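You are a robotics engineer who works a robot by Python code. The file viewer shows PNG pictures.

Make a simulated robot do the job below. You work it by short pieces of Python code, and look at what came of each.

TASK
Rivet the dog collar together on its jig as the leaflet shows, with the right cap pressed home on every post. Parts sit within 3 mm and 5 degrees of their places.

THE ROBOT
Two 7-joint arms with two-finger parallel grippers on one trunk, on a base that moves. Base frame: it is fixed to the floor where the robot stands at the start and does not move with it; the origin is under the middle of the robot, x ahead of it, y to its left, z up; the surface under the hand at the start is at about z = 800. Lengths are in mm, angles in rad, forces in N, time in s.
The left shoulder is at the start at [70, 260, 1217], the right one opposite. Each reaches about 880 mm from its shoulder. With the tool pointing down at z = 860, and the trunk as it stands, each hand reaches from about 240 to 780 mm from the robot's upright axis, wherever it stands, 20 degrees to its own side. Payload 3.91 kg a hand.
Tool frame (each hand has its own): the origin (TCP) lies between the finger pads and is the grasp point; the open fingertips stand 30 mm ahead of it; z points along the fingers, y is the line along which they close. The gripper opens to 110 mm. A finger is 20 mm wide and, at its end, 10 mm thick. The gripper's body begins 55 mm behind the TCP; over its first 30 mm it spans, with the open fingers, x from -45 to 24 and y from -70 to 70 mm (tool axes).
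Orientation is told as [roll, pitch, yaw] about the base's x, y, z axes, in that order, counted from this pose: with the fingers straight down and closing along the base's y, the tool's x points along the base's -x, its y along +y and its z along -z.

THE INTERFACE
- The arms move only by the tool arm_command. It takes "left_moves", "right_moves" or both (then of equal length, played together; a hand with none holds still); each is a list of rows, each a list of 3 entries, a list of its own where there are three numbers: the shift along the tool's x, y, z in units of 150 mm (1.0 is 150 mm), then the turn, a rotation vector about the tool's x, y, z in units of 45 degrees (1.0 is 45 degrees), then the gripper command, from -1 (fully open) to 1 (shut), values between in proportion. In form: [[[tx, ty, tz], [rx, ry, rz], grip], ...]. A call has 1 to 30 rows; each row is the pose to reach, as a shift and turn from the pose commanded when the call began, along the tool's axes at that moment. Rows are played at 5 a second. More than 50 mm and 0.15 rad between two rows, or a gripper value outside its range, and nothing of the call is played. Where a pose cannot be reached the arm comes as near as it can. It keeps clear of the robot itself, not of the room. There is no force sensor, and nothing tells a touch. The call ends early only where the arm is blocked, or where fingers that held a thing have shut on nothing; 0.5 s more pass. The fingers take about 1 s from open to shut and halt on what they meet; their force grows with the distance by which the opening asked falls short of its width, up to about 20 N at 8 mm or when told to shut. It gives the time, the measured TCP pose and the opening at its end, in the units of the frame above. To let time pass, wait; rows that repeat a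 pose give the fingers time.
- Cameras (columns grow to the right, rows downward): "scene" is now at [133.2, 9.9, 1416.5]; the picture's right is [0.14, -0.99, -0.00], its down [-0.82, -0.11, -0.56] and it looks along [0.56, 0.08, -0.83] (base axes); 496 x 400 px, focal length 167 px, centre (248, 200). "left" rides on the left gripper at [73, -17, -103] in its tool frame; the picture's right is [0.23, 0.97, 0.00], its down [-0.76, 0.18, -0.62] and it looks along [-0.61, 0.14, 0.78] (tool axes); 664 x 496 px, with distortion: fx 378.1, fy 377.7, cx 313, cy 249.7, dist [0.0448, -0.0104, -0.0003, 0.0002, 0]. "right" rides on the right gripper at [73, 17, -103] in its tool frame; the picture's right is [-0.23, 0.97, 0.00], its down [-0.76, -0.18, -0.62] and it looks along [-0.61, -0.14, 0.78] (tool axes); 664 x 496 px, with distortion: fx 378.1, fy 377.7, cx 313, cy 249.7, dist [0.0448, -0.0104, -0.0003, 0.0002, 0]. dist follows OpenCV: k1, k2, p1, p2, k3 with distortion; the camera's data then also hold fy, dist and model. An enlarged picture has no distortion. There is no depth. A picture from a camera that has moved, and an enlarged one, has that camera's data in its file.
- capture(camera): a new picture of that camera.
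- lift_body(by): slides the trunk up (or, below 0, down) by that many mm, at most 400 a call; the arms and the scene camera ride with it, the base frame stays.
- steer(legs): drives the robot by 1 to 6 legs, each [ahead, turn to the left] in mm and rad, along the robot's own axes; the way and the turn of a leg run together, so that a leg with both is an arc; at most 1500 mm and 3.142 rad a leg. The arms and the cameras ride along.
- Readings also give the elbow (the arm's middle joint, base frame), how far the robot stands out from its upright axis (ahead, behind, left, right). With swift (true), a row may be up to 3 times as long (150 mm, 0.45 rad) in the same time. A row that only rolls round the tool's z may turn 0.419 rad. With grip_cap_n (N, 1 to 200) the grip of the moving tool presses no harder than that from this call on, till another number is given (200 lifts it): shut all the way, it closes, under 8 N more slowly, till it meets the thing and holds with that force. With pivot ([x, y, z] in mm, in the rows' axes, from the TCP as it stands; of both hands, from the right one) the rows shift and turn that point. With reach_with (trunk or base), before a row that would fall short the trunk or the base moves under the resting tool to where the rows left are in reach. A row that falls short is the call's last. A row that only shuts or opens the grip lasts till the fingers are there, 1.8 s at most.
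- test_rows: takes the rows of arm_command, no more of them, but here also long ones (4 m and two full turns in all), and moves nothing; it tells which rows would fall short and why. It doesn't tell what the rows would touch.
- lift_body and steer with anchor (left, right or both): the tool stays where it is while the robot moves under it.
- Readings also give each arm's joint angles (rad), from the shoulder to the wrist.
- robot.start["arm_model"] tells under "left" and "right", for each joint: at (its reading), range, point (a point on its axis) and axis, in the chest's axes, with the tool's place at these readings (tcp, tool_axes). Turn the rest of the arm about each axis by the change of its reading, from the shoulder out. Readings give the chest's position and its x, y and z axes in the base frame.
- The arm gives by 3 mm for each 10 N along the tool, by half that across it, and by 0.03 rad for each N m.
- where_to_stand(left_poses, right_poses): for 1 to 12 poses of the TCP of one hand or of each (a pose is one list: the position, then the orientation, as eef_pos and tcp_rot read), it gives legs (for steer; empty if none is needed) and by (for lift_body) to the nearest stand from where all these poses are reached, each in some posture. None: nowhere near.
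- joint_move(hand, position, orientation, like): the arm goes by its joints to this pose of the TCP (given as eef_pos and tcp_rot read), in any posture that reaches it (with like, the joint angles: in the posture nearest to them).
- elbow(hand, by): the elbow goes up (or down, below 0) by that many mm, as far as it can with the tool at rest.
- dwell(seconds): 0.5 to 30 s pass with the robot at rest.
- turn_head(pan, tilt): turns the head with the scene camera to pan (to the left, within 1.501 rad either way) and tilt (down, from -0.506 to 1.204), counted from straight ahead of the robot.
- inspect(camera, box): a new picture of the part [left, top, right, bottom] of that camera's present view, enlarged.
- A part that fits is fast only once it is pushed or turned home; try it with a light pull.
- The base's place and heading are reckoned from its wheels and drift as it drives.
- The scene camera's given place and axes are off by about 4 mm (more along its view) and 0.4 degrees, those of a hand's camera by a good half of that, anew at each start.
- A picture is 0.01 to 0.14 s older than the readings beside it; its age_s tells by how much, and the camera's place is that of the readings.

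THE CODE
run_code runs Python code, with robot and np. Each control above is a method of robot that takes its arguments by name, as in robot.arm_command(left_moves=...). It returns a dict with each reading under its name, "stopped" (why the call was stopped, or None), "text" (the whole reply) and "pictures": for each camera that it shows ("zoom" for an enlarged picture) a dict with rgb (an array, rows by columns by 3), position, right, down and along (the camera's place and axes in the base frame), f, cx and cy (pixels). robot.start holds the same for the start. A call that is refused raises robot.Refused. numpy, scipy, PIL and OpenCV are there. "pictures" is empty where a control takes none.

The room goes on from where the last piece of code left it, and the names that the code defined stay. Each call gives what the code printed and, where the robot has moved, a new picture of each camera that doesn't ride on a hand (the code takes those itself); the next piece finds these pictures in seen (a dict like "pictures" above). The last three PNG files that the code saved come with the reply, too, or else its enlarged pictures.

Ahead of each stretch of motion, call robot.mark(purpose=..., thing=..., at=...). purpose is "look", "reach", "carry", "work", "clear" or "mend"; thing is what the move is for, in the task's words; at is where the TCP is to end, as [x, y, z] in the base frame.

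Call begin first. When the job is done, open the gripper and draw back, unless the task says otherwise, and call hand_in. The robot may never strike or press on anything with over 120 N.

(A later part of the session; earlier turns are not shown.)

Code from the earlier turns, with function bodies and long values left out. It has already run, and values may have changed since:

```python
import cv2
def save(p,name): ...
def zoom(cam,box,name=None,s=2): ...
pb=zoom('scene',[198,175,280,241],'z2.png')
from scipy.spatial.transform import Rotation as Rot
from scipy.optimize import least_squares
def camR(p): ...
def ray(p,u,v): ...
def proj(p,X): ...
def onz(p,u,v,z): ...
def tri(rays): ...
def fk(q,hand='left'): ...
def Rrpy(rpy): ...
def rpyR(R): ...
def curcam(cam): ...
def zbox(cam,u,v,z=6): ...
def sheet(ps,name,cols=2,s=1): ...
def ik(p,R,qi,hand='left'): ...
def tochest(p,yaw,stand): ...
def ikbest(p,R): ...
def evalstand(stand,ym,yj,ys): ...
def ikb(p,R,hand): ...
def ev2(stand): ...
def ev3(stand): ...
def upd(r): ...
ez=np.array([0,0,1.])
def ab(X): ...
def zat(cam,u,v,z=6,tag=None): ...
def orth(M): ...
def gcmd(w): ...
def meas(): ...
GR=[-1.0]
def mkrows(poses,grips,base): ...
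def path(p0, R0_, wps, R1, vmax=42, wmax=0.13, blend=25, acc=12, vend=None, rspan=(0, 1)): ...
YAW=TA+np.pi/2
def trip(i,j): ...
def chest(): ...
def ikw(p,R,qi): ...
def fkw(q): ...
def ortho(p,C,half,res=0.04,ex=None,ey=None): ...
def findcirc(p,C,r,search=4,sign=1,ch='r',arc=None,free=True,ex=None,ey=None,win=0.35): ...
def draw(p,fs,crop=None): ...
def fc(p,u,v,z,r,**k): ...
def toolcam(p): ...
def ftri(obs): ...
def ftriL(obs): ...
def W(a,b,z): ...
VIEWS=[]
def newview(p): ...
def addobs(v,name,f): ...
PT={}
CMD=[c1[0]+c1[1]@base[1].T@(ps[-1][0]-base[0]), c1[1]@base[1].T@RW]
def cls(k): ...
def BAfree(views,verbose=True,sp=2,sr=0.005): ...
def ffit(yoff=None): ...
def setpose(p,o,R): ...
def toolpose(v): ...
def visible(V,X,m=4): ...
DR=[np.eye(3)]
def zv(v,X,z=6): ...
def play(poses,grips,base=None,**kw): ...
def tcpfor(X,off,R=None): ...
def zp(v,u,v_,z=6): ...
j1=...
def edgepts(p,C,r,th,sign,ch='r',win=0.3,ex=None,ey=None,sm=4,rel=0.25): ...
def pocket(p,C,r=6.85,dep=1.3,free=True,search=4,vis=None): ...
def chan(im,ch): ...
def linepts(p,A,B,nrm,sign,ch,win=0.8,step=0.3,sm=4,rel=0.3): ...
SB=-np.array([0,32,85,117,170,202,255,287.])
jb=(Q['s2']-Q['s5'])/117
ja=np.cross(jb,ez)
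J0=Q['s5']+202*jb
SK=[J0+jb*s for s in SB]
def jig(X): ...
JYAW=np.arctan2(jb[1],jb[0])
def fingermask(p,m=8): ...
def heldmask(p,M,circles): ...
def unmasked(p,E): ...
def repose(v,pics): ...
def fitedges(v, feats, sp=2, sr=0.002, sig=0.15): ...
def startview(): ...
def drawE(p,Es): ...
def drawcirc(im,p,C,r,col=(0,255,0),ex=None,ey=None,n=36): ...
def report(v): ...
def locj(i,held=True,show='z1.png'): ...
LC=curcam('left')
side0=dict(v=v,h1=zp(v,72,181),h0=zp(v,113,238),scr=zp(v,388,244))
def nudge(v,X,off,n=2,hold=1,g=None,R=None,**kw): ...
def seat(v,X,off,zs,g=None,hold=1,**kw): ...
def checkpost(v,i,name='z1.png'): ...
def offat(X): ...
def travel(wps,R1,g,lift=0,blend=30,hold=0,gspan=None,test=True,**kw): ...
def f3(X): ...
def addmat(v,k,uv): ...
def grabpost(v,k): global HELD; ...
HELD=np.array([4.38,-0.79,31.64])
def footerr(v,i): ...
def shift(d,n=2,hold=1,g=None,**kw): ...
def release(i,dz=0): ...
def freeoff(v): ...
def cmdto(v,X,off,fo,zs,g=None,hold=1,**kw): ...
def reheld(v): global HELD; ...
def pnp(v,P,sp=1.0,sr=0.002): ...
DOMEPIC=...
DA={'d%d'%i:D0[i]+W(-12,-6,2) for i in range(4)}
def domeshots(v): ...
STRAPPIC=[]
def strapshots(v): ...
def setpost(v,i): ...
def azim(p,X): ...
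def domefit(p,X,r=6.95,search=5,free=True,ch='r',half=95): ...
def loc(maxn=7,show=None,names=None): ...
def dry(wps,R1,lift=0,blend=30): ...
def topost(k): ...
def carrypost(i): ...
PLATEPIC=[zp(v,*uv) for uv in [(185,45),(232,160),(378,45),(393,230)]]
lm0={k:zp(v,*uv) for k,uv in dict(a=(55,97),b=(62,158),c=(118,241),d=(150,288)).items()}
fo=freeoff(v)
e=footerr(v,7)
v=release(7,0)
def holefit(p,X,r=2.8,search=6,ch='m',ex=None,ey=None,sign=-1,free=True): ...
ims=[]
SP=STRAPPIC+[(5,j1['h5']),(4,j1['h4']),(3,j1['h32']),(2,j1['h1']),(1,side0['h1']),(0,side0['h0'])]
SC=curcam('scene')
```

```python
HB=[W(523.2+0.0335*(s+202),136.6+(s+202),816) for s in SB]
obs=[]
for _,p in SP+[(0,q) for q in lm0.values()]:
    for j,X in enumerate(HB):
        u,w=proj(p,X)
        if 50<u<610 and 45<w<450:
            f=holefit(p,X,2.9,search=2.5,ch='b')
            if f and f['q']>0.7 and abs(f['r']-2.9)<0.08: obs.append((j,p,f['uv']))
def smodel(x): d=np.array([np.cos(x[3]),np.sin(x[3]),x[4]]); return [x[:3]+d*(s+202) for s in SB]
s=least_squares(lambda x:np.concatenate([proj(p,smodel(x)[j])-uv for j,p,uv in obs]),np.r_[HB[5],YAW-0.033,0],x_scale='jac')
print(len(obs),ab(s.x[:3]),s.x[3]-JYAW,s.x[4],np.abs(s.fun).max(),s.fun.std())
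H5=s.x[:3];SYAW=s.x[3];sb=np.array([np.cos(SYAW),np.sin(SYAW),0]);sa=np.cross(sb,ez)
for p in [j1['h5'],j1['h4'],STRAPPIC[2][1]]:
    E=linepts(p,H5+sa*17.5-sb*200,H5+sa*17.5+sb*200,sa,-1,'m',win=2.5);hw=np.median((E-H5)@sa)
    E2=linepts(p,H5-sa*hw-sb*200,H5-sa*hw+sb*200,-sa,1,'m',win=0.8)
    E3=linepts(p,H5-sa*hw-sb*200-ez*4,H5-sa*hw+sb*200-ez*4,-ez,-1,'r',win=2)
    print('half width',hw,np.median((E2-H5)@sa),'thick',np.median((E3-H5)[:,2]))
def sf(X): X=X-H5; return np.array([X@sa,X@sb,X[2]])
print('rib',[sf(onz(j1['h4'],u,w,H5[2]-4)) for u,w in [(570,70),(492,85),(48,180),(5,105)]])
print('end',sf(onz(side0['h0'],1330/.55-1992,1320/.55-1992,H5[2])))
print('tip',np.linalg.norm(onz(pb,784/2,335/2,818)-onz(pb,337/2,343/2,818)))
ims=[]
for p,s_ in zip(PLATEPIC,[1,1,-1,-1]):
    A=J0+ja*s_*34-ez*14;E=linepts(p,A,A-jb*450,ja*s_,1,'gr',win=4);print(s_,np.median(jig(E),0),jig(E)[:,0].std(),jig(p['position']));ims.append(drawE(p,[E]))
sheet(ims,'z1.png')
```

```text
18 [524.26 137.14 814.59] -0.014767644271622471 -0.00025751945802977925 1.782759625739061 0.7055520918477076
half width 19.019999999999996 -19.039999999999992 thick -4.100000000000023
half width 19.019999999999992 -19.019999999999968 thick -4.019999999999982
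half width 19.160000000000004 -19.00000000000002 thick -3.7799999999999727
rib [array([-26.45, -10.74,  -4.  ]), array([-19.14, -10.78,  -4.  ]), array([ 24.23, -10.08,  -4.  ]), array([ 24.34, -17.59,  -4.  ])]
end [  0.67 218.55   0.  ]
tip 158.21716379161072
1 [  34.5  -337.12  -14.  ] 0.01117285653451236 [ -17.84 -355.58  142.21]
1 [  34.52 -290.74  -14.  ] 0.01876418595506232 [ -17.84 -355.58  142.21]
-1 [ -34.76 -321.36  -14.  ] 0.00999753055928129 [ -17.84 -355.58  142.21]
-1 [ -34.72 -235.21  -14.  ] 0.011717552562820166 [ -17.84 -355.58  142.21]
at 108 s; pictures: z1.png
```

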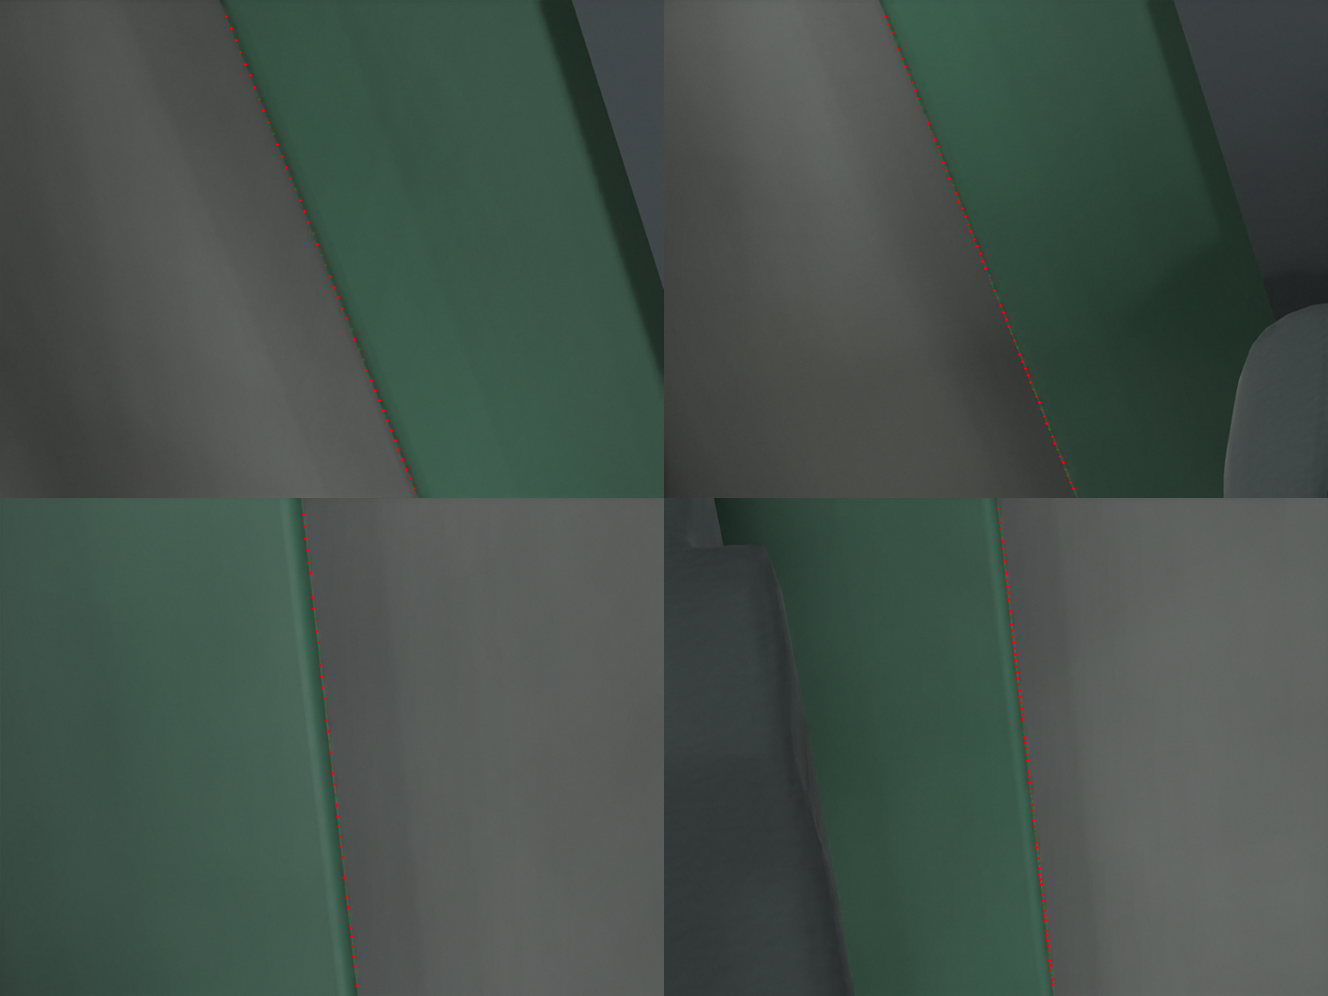

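```python
def fitpart(pics,model,C,Rp,sp=3,sr=(0.02,0.02,0.02),coarse=3,show='z1.png',wins=(1.0,0.5,0.3)):
    # model: holes [(x,y,r,ch)], lines [(x0,y0,x1,y1,nx,ny,sign,ch)] on the top face
    C=np.array(C,float);C00=C.copy();R00=Rp.copy()
    if coarse:
        ds=[]
        for x,y,r,ch,sg in model['holes']:
            X=C+Rp@[x,y,0]
            for p in pics:
                u,w=proj(p,X)
                if 60<u<600 and 50<w<450:
                    f=findcirc(p,X,r,search=coarse,sign=sg,ch=ch,ex=Rp[:,0],ey=Rp[:,1])
                    if f and f['q']>0.6 and abs(f['r']-r)<0.15: ds.append((y,Rp.T@(f['C']-X)));break
        if len(ds)>=2:
            ys=np.array([d[0] for d in ds]);D=np.array([d[1] for d in ds]);k,b_=np.polyfit(ys,D[:,0],1)
            C=C+Rp@[b_,D[:,1].mean(),0];Rp=Rp@Rot.from_rotvec([0,0,-k]).as_matrix()
        elif ds: C=C+Rp@ds[0][1]
        else: print('no coarse')
    for wn in wins:
        D=[];per=[]
        for p in pics:
            Es=[]
            for x,y,r,ch,sg in model['holes']:
                X=C+Rp@[x,y,0];u,w=proj(p,X)
                if -40<u<700 and -40<w<540:
                    E=unmasked(p,edgepts(p,X,r,np.radians(np.arange(0,360,3.)),sg,ch=ch,win=min(wn,0.6),ex=Rp[:,0],ey=Rp[:,1]))
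                    if len(E): D.append(('c',p['position'],E-p['position'],np.array([x,y]),r));Es.append(E)
            for x0,y0,x1,y1,nx,ny,sg,ch in model['lines']:
                E=unmasked(p,linepts(p,C+Rp@[x0,y0,0],C+Rp@[x1,y1,0],Rp@[nx,ny,0],sg,ch,win=wn,step=0.5))
                if len(E): D.append(('l',p['position'],E-p['position'],np.array([x0,y0]),np.array([nx,ny])));Es.append(E)
            per.append(Es)
        def raw(d):
            R=R00@Rot.from_rotvec(d[3:]).as_matrix();c=C00+d[:3];res=[]
            for k,o,w,A,x in D:
                o=(o-c)@R;w=w@R;X=(o-w*(o[2]/w[:,2:3]))[:,:2]-A;res.append(np.linalg.norm(X,axis=1)-x if k=='c' else X@x)
            return res
        def f(d):
            r_=np.concatenate(raw(d))/0.15;return np.r_[np.sign(r_)*np.sqrt(np.log1p((r_/0.5)**2))*0.5,d[:3]/sp,d[3:]/np.array(sr)]
        d=least_squares(f,np.r_[C-C00,Rot.from_matrix(R00.T@Rp).as_rotvec()],x_scale='jac').x;C=C00+d[:3];Rp=R00@Rot.from_rotvec(d[3:]).as_matrix()
    rs=raw(d);print('part fit n',sum(map(len,rs)),'med %.3f'%np.median(np.abs(np.concatenate(rs))),[(k[0],round(float(np.median(r_)),2)) for k,r_ in zip(D,rs)])
    if show: sheet([drawE(p,E) for p,E in zip(pics,per)],show,cols=3,s=0.7)
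    return C,Rp
def bodymask(p):
    V=VIEWS[-1]['V'];M=np.zeros(p['rgb'].shape[:2],np.uint8)
    pts=[proj(p,sum(x*k for x,k in zip(ray(V,u,w),(1,100)))) for u,w in [(0,358),(20,346),(610,255),(664,295),(664,496),(0,496)]]
    cv2.fillConvexPoly(M,np.array(pts).astype(np.int32),1);return M
def masked(p,fingers=True):
    M=bodymask(p)
    if fingers: M|=fingermask(p)
    p['_M']=cv2.dilate(M,np.ones((9,9),np.uint8));return p
STRAP=dict(holes=[(0,s+202,2.935,'b',-1) for s in SB],lines=[(19.02,-120,19.02,120,1,0,-1,'g'),(-19.02,-120,-19.02,120,-1,0,-1,'g')])
RS=np.stack([sa,sb,ez],1)
def strappics(v,C,Rp):
    return [masked(zv(v,C+Rp@np.array(x))) for x in [(0,-53,0),(0,0,0),(0,32,0),(19,-40,0),(-19,-40,0),(17,-15,0),(-17,-15,0)]]
def startview():
    V=curcam('right');v=newview(V);v['cmd']=tuple(CMD)
    if ab(v['pos'])[1]>-150: v['pos']=v['pos']-W(0.2,0.7,0.6)
    v['ov']=v['pos'].copy();v['Rv']=v['R']@DR[0];v['V']=setpose(V,v['ov'],v['Rv']);return v
RSt=Rrpy([0,0,SYAW]);SOFF=np.array([3.3,-0.75,22.0])
tg=tcpfor(H5,SOFF,RSt);robot.mark(purpose='reach',thing='strap',at=f3(tg))
travel([tg+ez*42,tg+ez*3.5],RSt,gcmd(58),lift=32,blend=22,gspan=(0.2,0.6))
v=startview();pics=strappics(v,H5,RS);C,Rp=fitpart(pics,STRAP,H5,RS,sr=(0.003,0.003,0.005));o,R=toolpose(v)
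print('strap',ab(C-H5),Rot.from_matrix(RS.T@Rp).as_rotvec()*1000,'in tool',R.T@(C-o),(R.T@Rp).round(4).tolist());save(v['V'],'z2.png')
```

```text
t 109.9 abz [524.61 141.15 840.1 ] err [-0.53 -0.6  -3.03] rot [-0.003, 0.007, 1.717] w 57.8 q [ 1.63  0.39 -2.09  1.75 -1.08 -0.04  1.99] ch [6.8, 7.0, 1220.0] ["right joints allow a turn about the tool's z of: [1.047, -5.061]"]
part fit n 871 med 0.009 [('c', 0.0), ('l', -0.0), ('c', -0.01), ('l', -0.0), ('l', 0.0), ('c', 0.0), ('l', -0.0), ('l', 0.0), ('l', -0.0), ('l', 0.02), ('c', -0.01), ('l', -0.0), ('c', -0.01), ('l', 0.0)]
strap [-0.12  0.91 -1.26] [-1.1  -0.59  2.08] in tool [ 2.81 -1.25 25.73] [[0.0026, -1.0, 0.0024], [-1.0, -0.0026, 0.0004], [-0.0004, -0.0024, -1.0]]
at 110 s; pictures: scene, z1.png, z2.png
```

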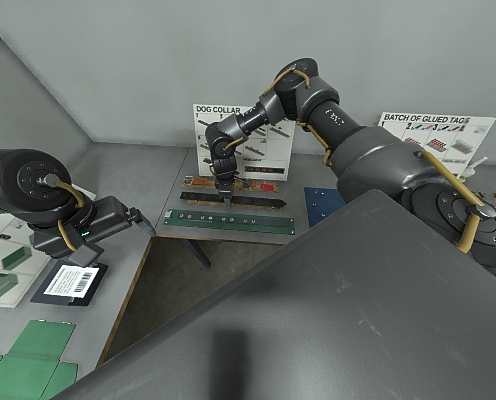

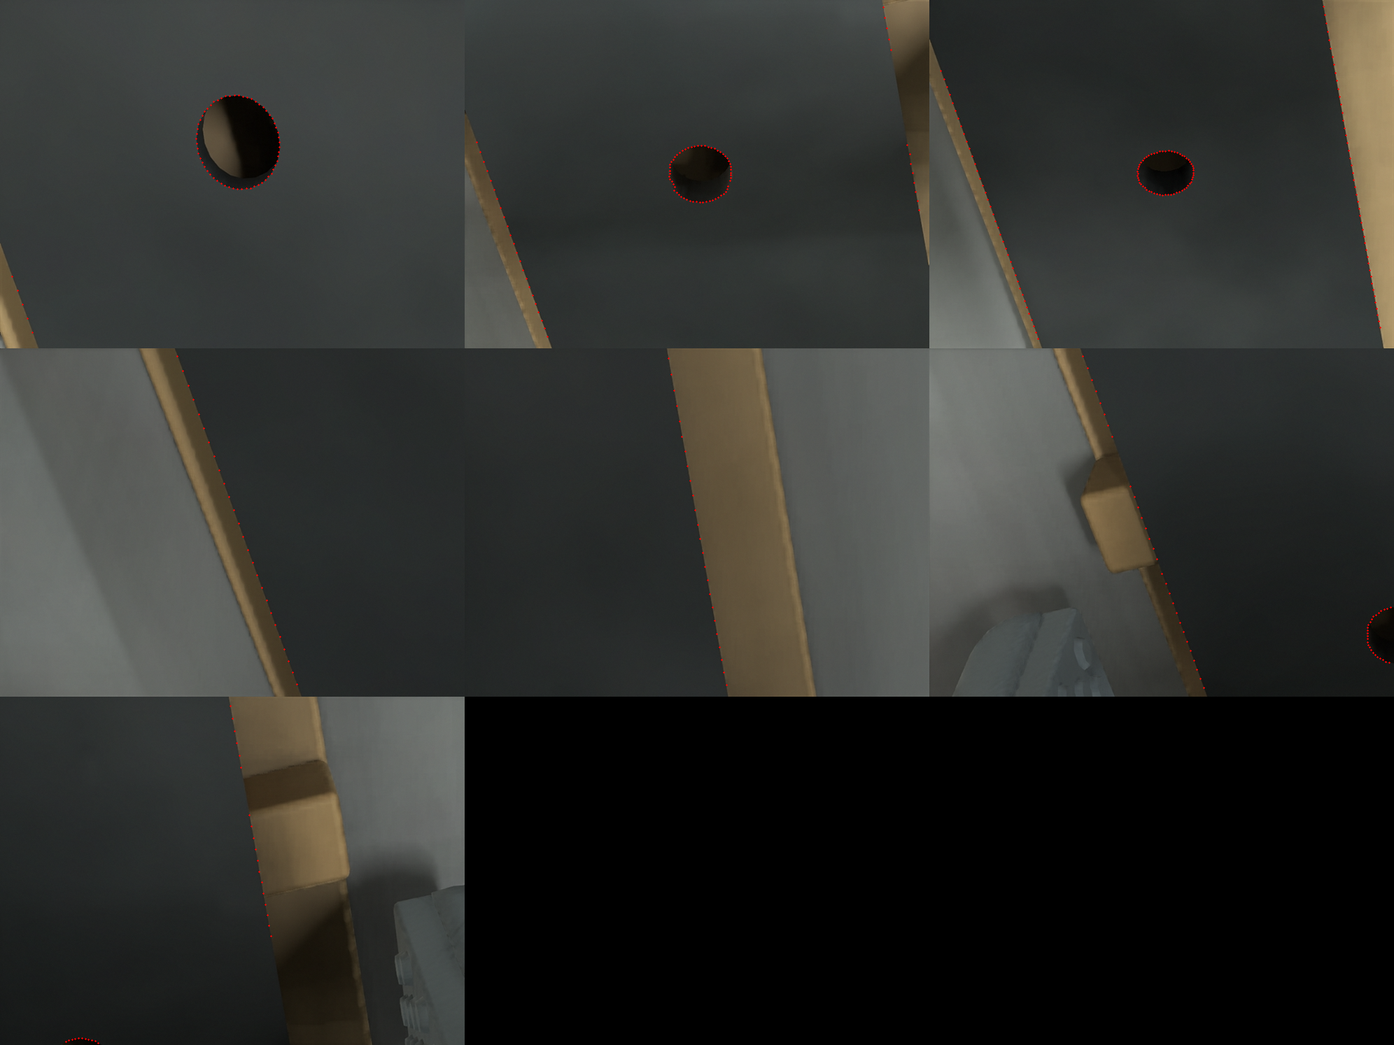

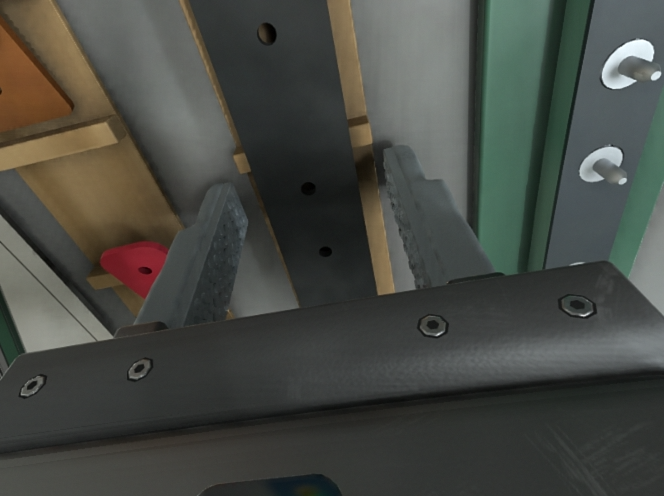

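```python
def anchor(v,C,Rp,Cw,Rw):
    # shift the view so that the fitted part sits at its known place
    v['ov']=v['ov']+(Cw-C);v['V']=setpose(v['V'],v['ov'],v['Rv']);v['med']=0
anchor(v,C,Rp,H5,RS)
base=toolpose(v);tg=tcpfor(H5,[3.5,-0.75,22.3],base[1])
play([(tg,base[1])]*3,[gcmd(52),gcmd(44),1],base)
v=startview();pics=strappics(v,H5,RS);C,Rp=fitpart(pics,STRAP,H5,RS,sr=(0.003,0.003,0.005));o,R=toolpose(v)
PH=(R.T@(C-o),R.T@Rp);print('strap',ab(C-H5),Rot.from_matrix(RS.T@Rp).as_rotvec()*1000,'in tool',PH[0],PH[1].round(4).tolist())
```

```text
t 111.2 abz [526.63 140.48 838.2 ] err [ 3.01 -0.25  1.32] rot [0.001, 0.007, 1.717] w 37.4 q [ 1.62  0.39 -2.09  1.74 -1.07 -0.04  1.98] ch [6.8, 6.5, 1220.0] ["right joints allow a turn about the tool's z of: [1.047, -5.061]"]
part fit n 641 med 0.010 [('c', 0.01), ('c', 0.0), ('l', 0.0), ('c', -0.0), ('l', 0.0), ('l', 0.04), ('l', -0.0), ('l', 0.0), ('c', -0.0), ('l', -0.0), ('l', 0.02)]
strap [ 1.29  0.77 -0.5 ] [-1.59 -0.72 -0.55] in tool [ 3.32 -0.75 22.79] [[0.0028, -1.0, 0.0023], [-1.0, -0.0028, 0.0033], [-0.0033, -0.0023, -1.0]]
at 111 s; pictures: scene, z1.png
```

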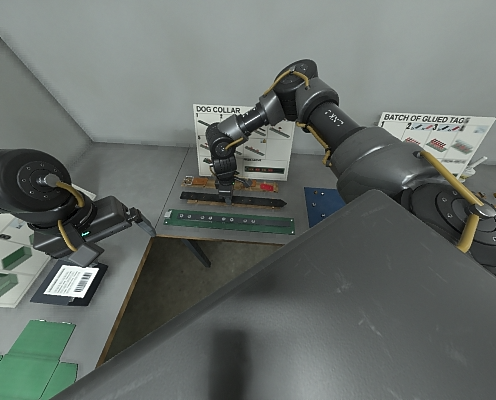

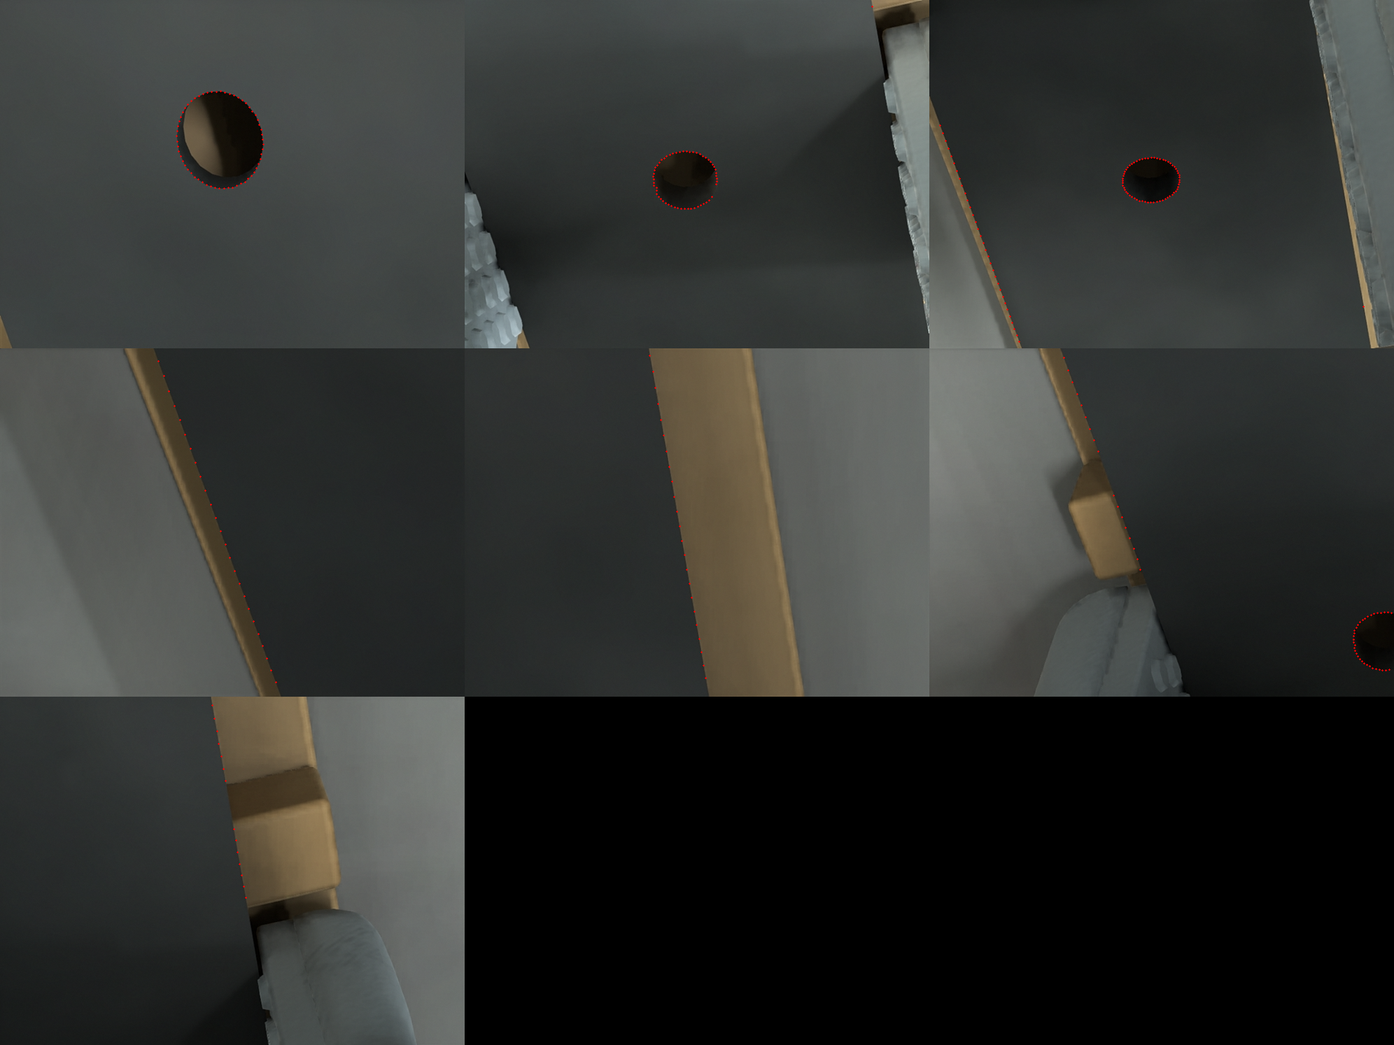

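```python
RJp=np.stack([ja,jb,ez],1)
def toolfor(Cw,Rw,PH): R=Rw@PH[1].T; return Cw-R@PH[0],R
tg,Rg=toolfor(SK[5]+ez*24,RJp,PH);robot.mark(purpose='carry',thing='strap',at=f3(tg-ez*20))
travel([tg+ez*18,tg],Rg,1,lift=46,blend=20,hold=1,vmax=28,acc=8,vend=6)
v=startview();o,R=toolpose(v);pics=strappics(v,o+R@PH[0],R@PH[1])
STRAP2=dict(holes=[(0,s+202,2.935,'b',0) for s in SB],lines=[(19.02,-120,19.02,120,1,0,-1,'gr'),(-19.02,-120,-19.02,120,-1,0,-1,'gr')])
C,Rp=fitpart(pics,STRAP2,o+R@PH[0],R@PH[1],coarse=0,sp=1,sr=(0.02,0.005,0.005));print('in tool',R.T@(C-o),(R.T@Rp).round(4).tolist())
save(v['V'],'z2.png');SC=curcam('scene');sheet([zat('scene',*proj(SC,SK[1]+ez*10)),zat('left',*proj(LC,SK[0]+ez*10))],'z3.png',s=1.3)
```

```text
t 113.6 abz [422.45 122.44 868.6 ] err [-1.47 -1.29 -1.71] rot [0.001, 0.004, 1.736] w 37.4 q [ 1.66  0.32 -2.05  2.11 -1.14 -0.15  2.38] ch [7.3, 6.8, 1218.2] ["right joints allow a turn about the tool's z of: [0.698, -5.411]"]
part fit n 631 med 0.012 [('c', 0.01), ('l', 0.01), ('c', 0.01), ('l', 0.0), ('l', 0.02), ('c', 0.01), ('l', 0.0), ('l', -0.0), ('l', -0.0), ('l', 0.02), ('c', -0.0), ('l', -0.0), ('c', 0.02), ('l', -0.0)]
in tool [ 3.32 -0.75 22.82] [[0.003, -1.0, 0.0024], [-1.0, -0.003, 0.0044], [-0.0044, -0.0024, -1.0]]
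at 114 s; pictures: scene, z1.png, z2.png, z3.png
```

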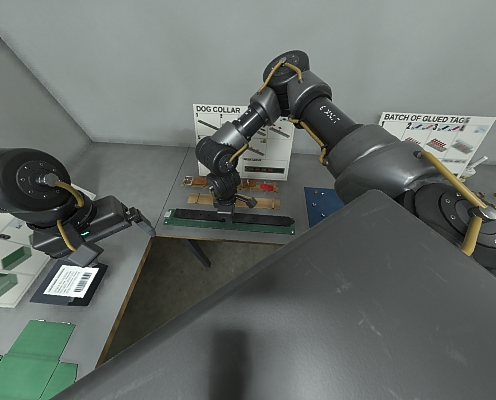

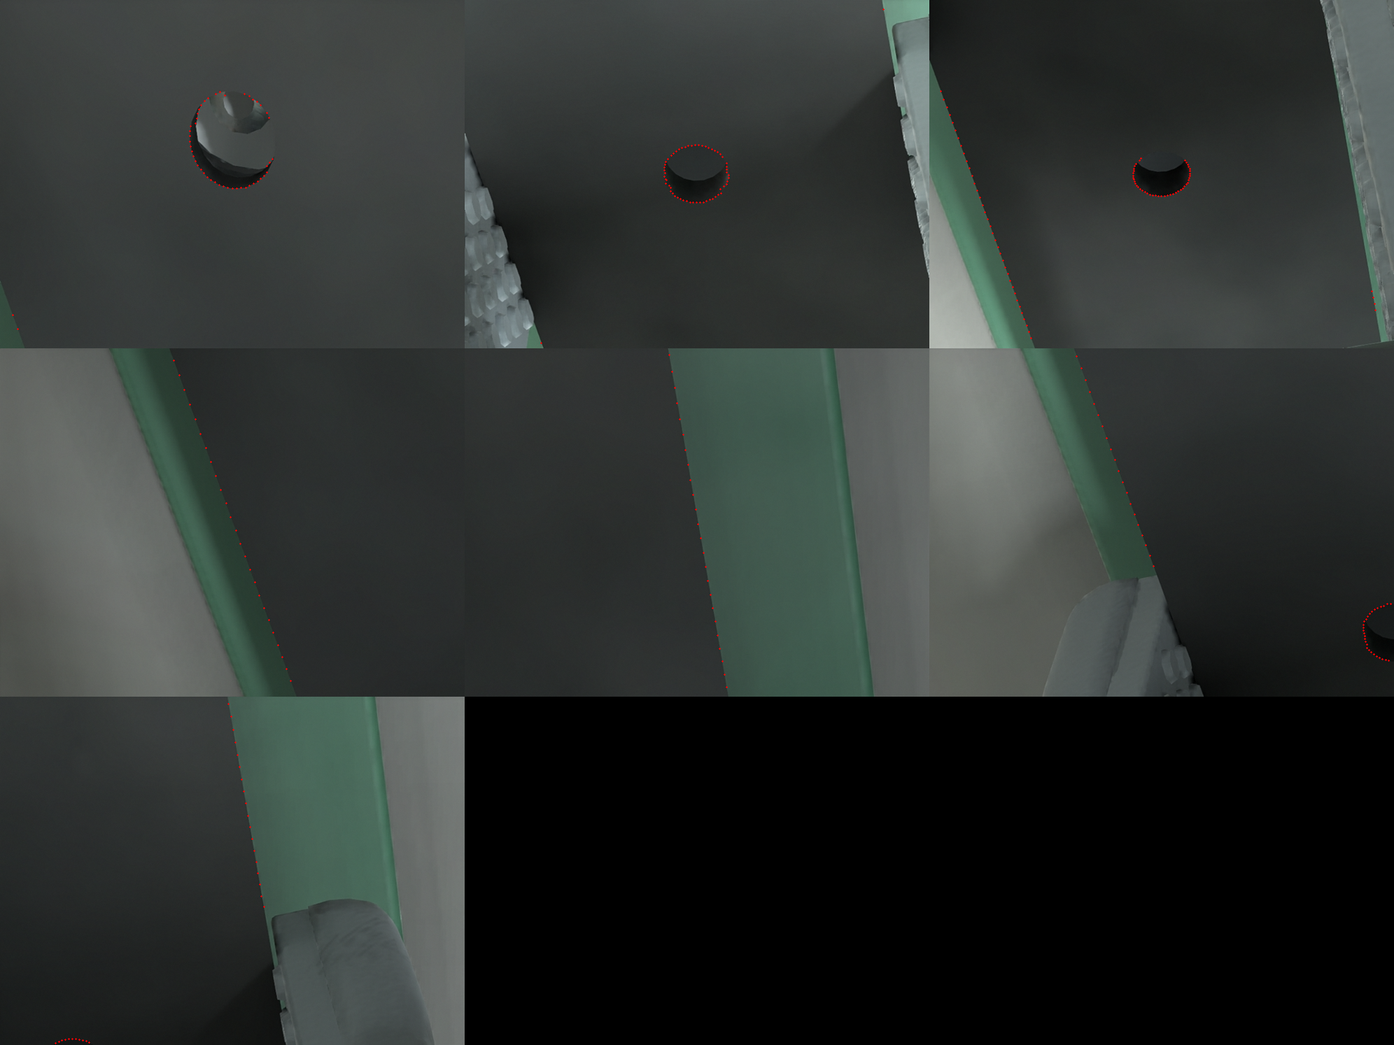

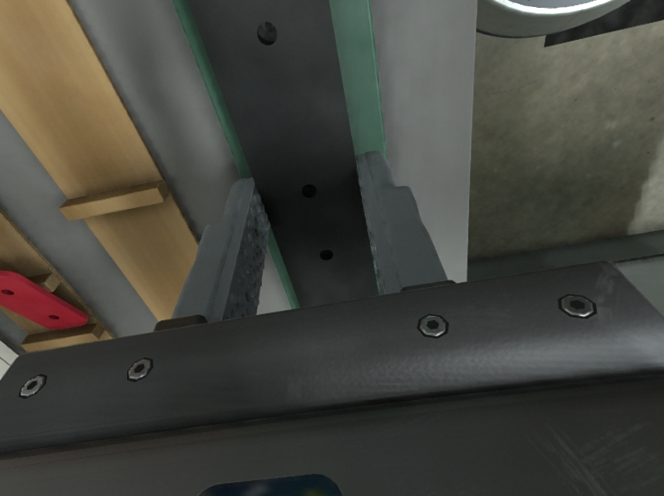

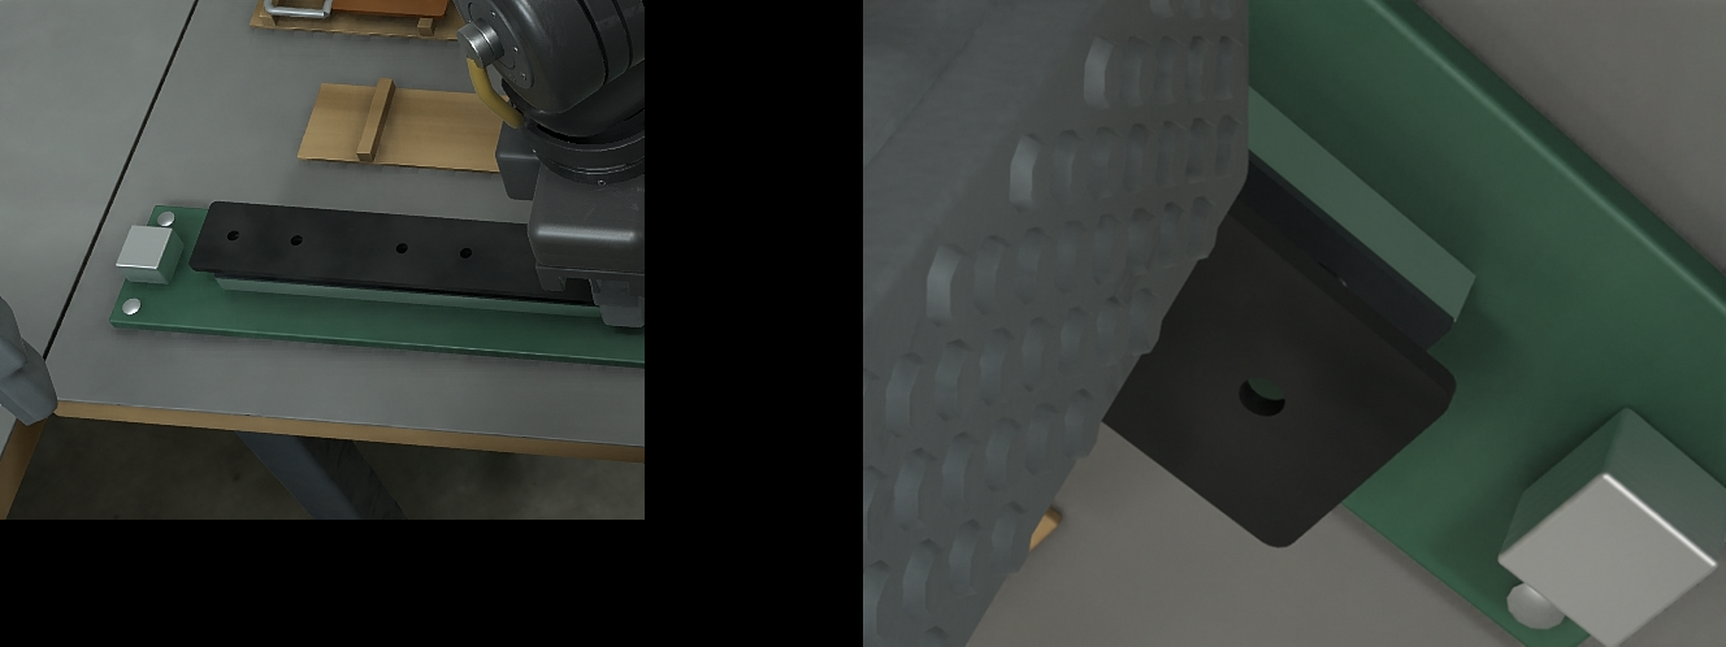

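```python
PH=(R.T@(C-o),R.T@Rp)
POFF={0:(0.38,-0.24),1:(0.42,-0.54),2:(-0.37,-0.21),3:(0,-0.48),4:(0.01,0.4),5:(-0.37,0.08),6:(-0.34,-0.01),7:(-0.1,-0.15)}
def ptip(i): return SK[i]+POFF[i][0]*ja+POFF[i][1]*jb+ez*11.8
def platefeats(p,b0,win):
    out=[]
    for s in(-1,1):
        A=J0+ja*34.85*s-ez*15;out.append(('l',unmasked(p,linepts(p,A+jb*min(b0+90,55),A+jb*(b0-90),ja*s,1,'gr',win=win,step=0.5)),A,ja))
    return out
def locp(v,pics,extra=None,show=None):
    b0=jig(toolpose(v)[0])[1]
    for wn in (2.5,0.6,0.4):
        per=[platefeats(p,b0,wn) for p in pics];feats=sum(per,[])
        ex_=extra(v) if extra and wn<2 else []
        if show and wn<0.5: ims=[drawE(p,[f[1] for f in fs+ex_]) for p,fs in zip(pics,per)]
        fitedges(v,feats+ex_,sp=1.0);repose(v,pics)
    if show: sheet(ims,show,cols=3,s=0.7)
    report(v)
pics+= [masked(zp(v,290,275))]
locp(v,pics,show='z1.png')
im=pics[0]['rgb'].copy();im=np.clip(im.astype(float)*2,0,255).astype(np.uint8);im2=im.copy()
drawcirc(im2,pics[0],ptip(6),1.14,n=12);drawcirc(im2,pics[0],ptip(6)-ez*11.8,6.49,n=60);drawcirc(im2,pics[0],ptip(6)-ez*3.2,2.45,n=20,col=(255,0,0))
sheet([im[90:310,220:450],im2[90:310,220:450]],'z2.png',s=3)
def partnow(v,i):
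    o,R=toolpose(v);C=o+R@PH[0];Rp=R@PH[1];print('part',jig(C)-jig(i),'rot (about a,b,z) mrad',Rot.from_matrix(RJp.T@Rp).as_rotvec()*1000);return C,Rp
partnow(v,SK[5]);
```

```text
locj [  -1.53 -197.09   46.67] [ 2.03 -1.02  4.  ] n 368 med 0.019 read-vis [ 0.94 -1.52  1.39] cam-vis [ 0.08 -0.07  0.88] cmd-vis [ 2.41 -0.23  3.11]
part [-0.81  1.62 23.85] rot (about a,b,z) mrad [ 3.4  -2.36  1.04]
at 114 s; pictures: z1.png, z2.png
```

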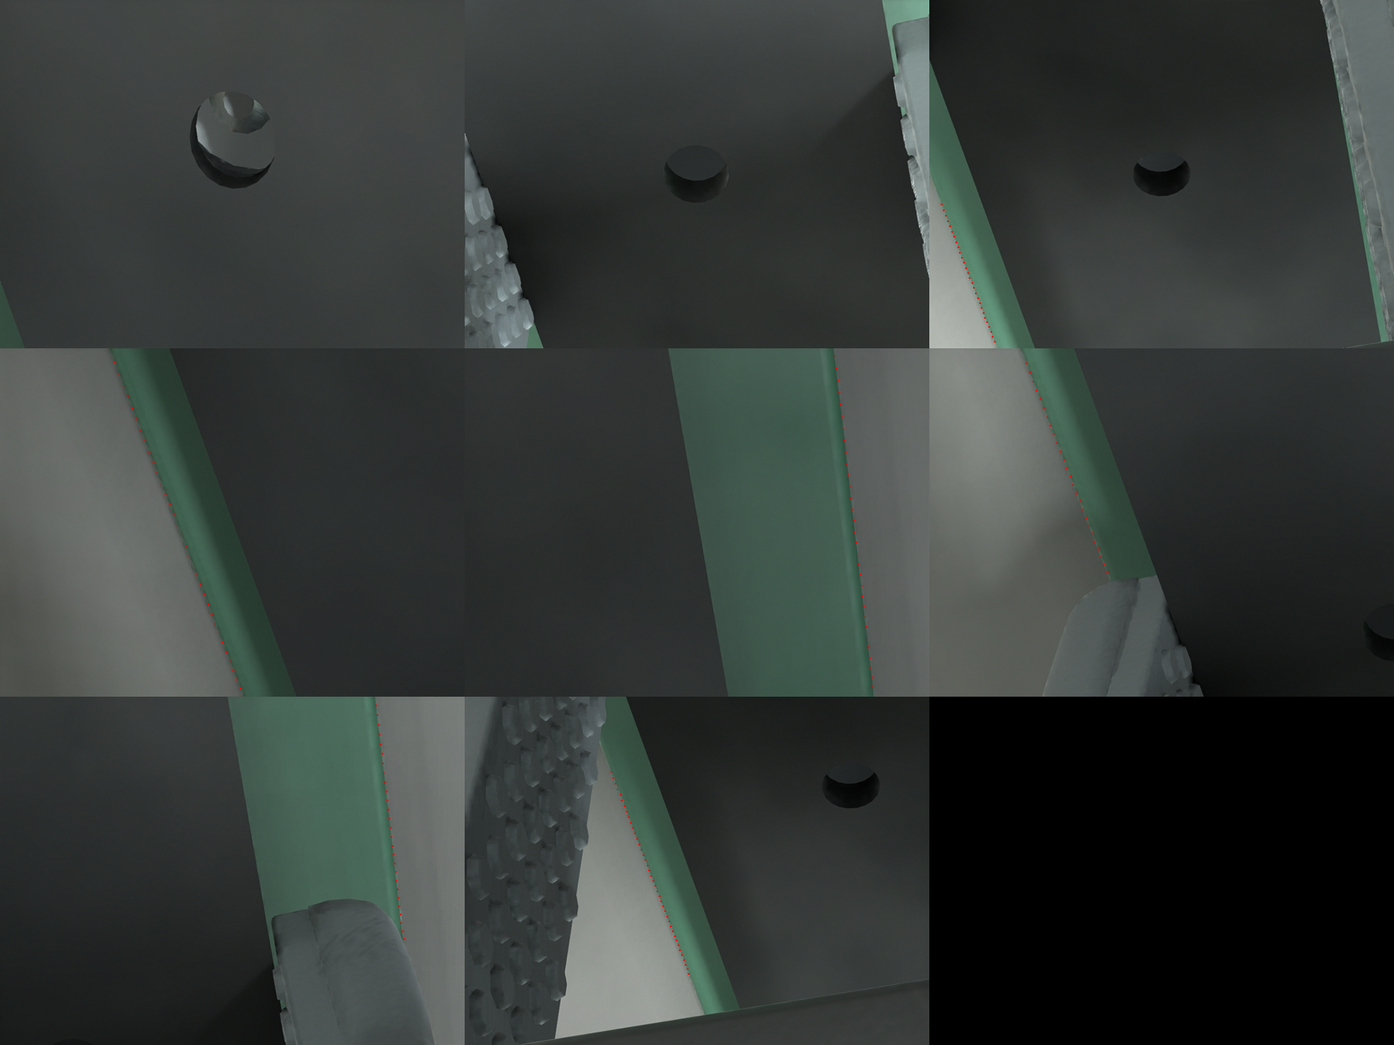

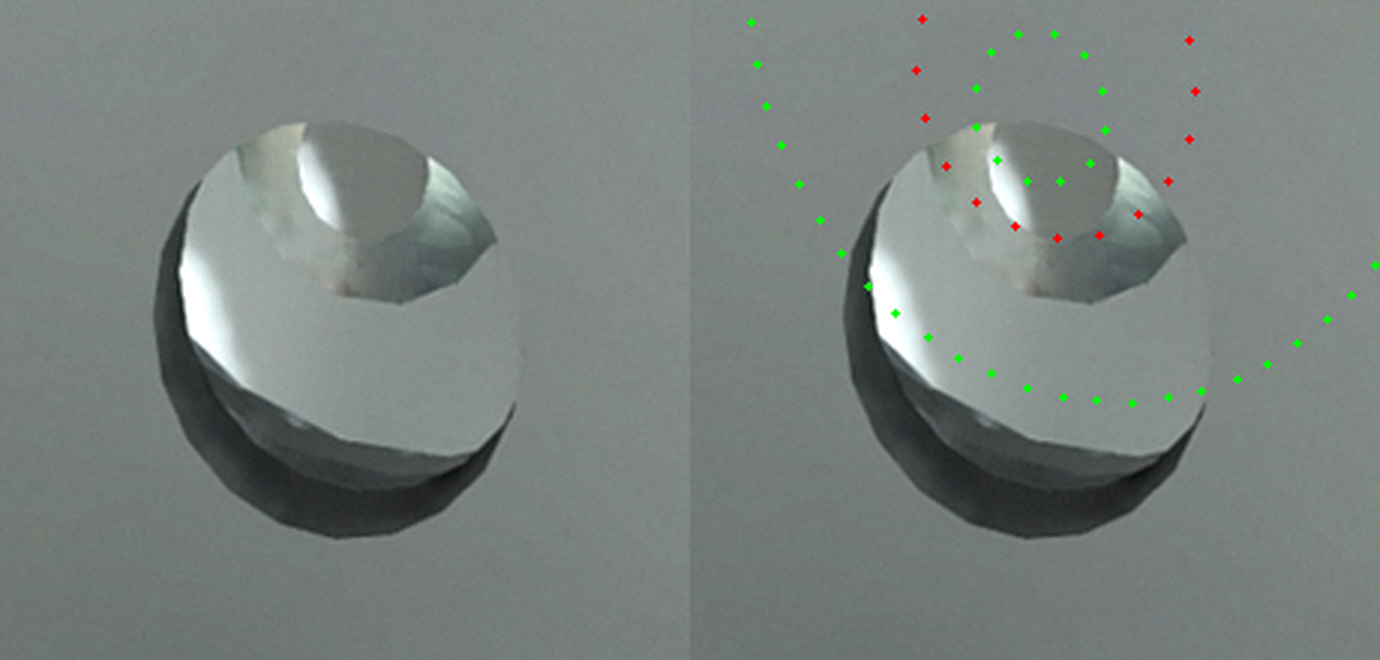

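```python
d=onz(pics[0],220+365/3,90+166/3,ptip(6)[2])-ptip(6);print('tip residual',d@ja,d@jb)
v['ov']=v['ov']-jb*(d@jb);repose(v,pics);partnow(v,SK[5]);report(v)
RIB0=H5-sb*17.3-ez*4;pr=zv(v,RIB0-sa*8)
E=linepts(pr,RIB0-sa*22,RIB0+sa*20,sb,-1,'r',win=2);cf=np.polyfit((E-RIB0)@sa,(E-RIB0)@sb,1);print(cf,np.std((E-RIB0)@sb-np.polyval(cf,(E-RIB0)@sa)))
RIB=RIB0+sb*cf[1];ra=sa+sb*cf[0];ra/=np.linalg.norm(ra);rb=np.cross(ez,ra)
def locstrap():
    v=startview();o,R=toolpose(v);pics=strappics(v,o+R@PH[0],R@PH[1])+[masked(zp(v,290,275)),zv(v,RIB-sa*8)]
    locp(v,pics,extra=lambda v:[('l',linepts(pics[-1],RIB-ra*22,RIB+ra*20,rb,-1,'r',win=2),RIB,rb)])
    o,R=toolpose(v);C,Rp=fitpart(pics[:7],STRAP2,o+R@PH[0],R@PH[1],coarse=0,sp=1,sr=(0.02,0.005,0.005),show=None);print('in tool',R.T@(C-o),Rot.from_matrix(PH[1].T@R.T@Rp).as_rotvec()*1000)
    print('strap',jig(C)-jig(SK[5]),Rot.from_matrix(RJp.T@Rp).as_rotvec()*1000)
    ims=[]
    for p,i in zip(pics[:3],(6,5,4)):
        im=np.clip(p['rgb'].astype(float)*2,0,255).astype(np.uint8);drawcirc(im,p,ptip(i),1.14,n=8);u,w=proj(p,C+Rp@[0,SB[i]+202,0]).astype(int);ims.append(im[max(w-110,0):w+110,u-100:u+100])
    sheet(ims,'z1.png',cols=3,s=2.5);v['pics']=pics;return v
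def cmdpart(v,Cw,Rw,fo,zs,rotfix=1.0,g=None,hold=1,**kw):
    o,R=toolpose(v);Rg=Rw@PH[1].T;dR=Rot.from_rotvec(Rot.from_matrix(Rg@R.T).as_rotvec()*rotfix).as_matrix()
    ps=[(Cw+ez*z-dR@R@PH[0]+fo,dR@CMD[1]) for z in zs]
    return play(ps+ps[-1:]*hold,GR[0] if g is None else g,**kw)
STG=SK[5]-jb*0.15
fo=freeoff(v);cmdpart(v,STG,RJp,fo,[22,19.5,17.8],rotfix=0.7)
v=locstrap();sheet([zat('left',*proj(LC,SK[0]+ez*10))],'z2.png',cols=1)
```

```text
tip residual -0.004740949649029274 0.9041358755073886
part [-0.81  0.71 23.85] rot (about a,b,z) mrad [ 3.4  -2.36  1.04]
locj [  -1.53 -198.     46.67] [ 2.03 -1.02  4.  ] n 368 med 0.019 read-vis [ 0.96 -0.62  1.39] cam-vis [0.1  0.83 0.88] cmd-vis [2.43 0.67 3.11]
[ 0.02 -0.88] 0.2442558524132002
t 114.4 abz [422.48 122.03 863.  ] err [-1.93 -1.15 -1.21] rot [-0.002, 0.003, 1.732] w 37.4 q [ 1.65  0.32 -2.05  2.1  -1.14 -0.16  2.37] ch [7.4, 6.9, 1218.2] ["right joints allow a turn about the tool's z of: [0.698, -5.411]"]
locj [  -1.54 -199.62   40.92] [1.05 0.18 3.3 ] n 482 med 0.019 read-vis [1.03 0.6  1.55] cam-vis [ 0.16 -0.45 -0.44] cmd-vis [2.96 1.74 2.76]
part fit n 663 med 0.012 [('c', 0.01), ('l', 0.02), ('c', 0.01), ('l', 0.0), ('l', 0.03), ('c', -0.0), ('l', 0.0), ('l', -0.0), ('l', -0.0), ('l', 0.02), ('c', -0.0), ('l', -0.0), ('c', 0.02), ('l', -0.0)]
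in tool [ 3.32 -0.75 22.83] [ 0.18 -0.74  0.01]
strap [-0.81 -0.94 18.09] [ 2.38 -4.08  0.35]
at 114 s; pictures: scene, z1.png, z2.png
```

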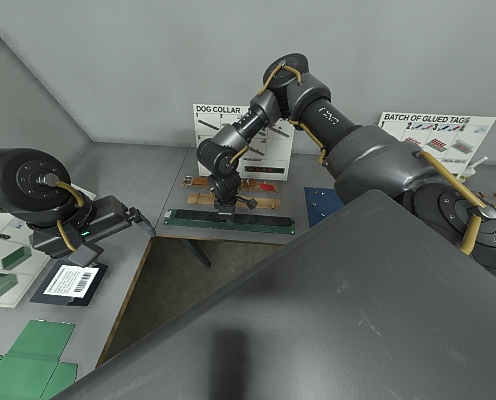

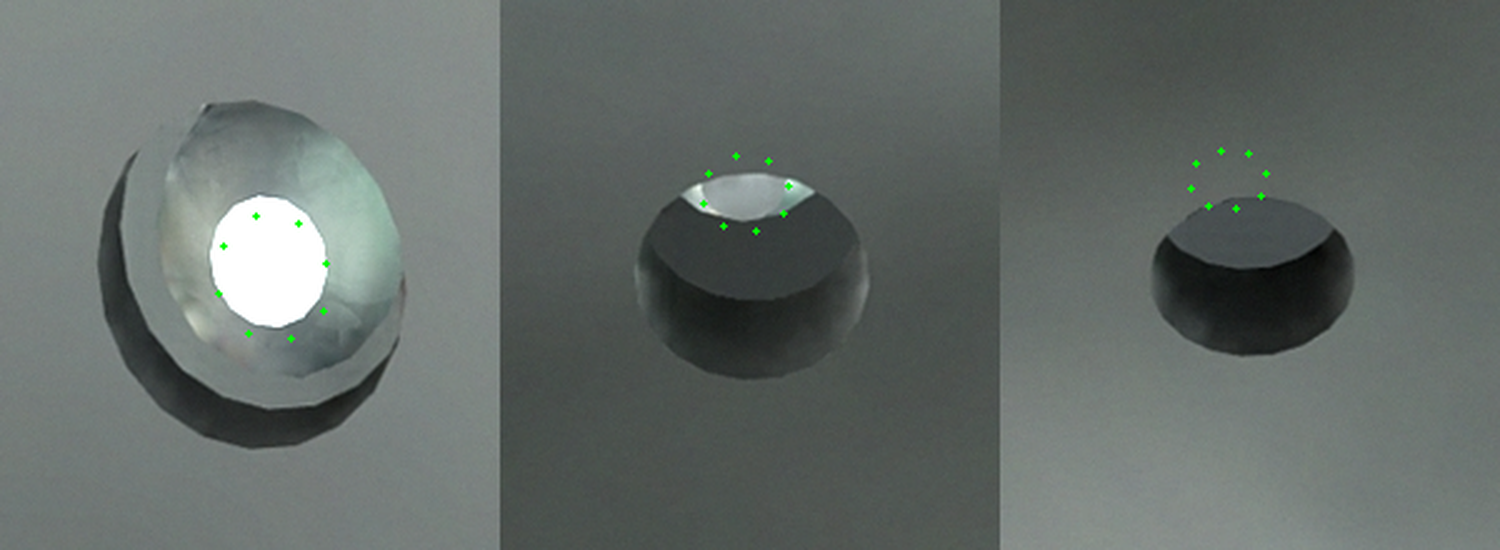

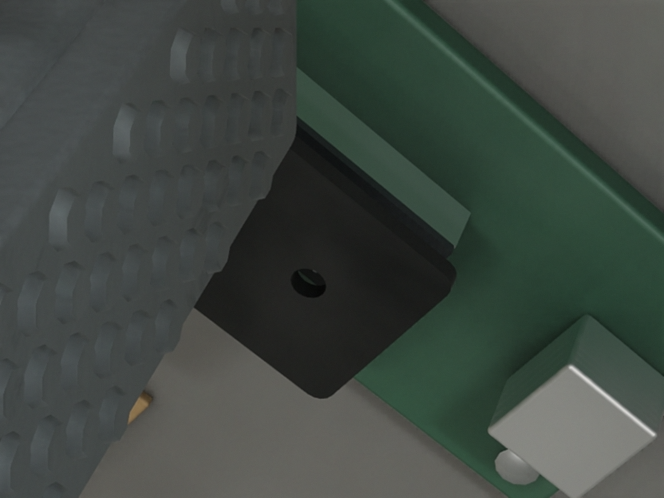

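```python
def rel(ds,g=None,**kw):
    ps=[(CMD[0]+d[0]*ja+d[1]*jb+d[2]*ez,CMD[1]) for d in ds];return play(ps,GR[0] if g is None else g,**kw)
rel([(0.7,0.45,-0.5),(0.7,0.45,-2),(0.7,0.45,-4),(0.7,0.45,-6.3)])
v=locstrap();v['contact']=True
def endviews():
    sheet([zat('left',*proj(LC,SK[0]+ez*8)),zat('left',*proj(LC,(SK[2]+SK[3])/2+ez*8)),zat('scene',*proj(SC,SK[1]+ez*8)),zat('scene',*proj(SC,SK[7]+ez*8))],'z2.png',s=1.1)
endviews()
```

```text
t 115.5 abz [424.14 121.12 855.3 ] err [-0.98 -2.49 -2.61] rot [0.0, 0.003, 1.735] w 37.4 q [ 1.64  0.32 -2.06  2.09 -1.13 -0.17  2.35] ch [7.4, 6.8, 1218.1] ["right joints allow a turn about the tool's z of: [0.698, -5.411]"]
locj [   0.47 -199.14   34.65] [ 0.6  -0.63  4.15] n 475 med 0.019 read-vis [ 0.68 -0.76  0.12] cam-vis [-0.24 -0.19 -0.42] cmd-vis [1.65 1.73 2.73]
part fit n 666 med 0.010 [('c', 0.01), ('l', 0.01), ('c', 0.01), ('l', 0.0), ('l', 0.02), ('c', 0.01), ('l', 0.0), ('l', -0.0), ('l', -0.0), ('l', 0.02), ('c', 0.01), ('l', -0.0), ('c', 0.02), ('l', 0.0)]
in tool [ 3.31 -0.75 22.83] [ 0.24 -0.47 -0.04]
strap [ 1.22 -0.43 11.81] [ 3.26 -4.25  1.15]
at 116 s; pictures: scene, z1.png, z2.png
```

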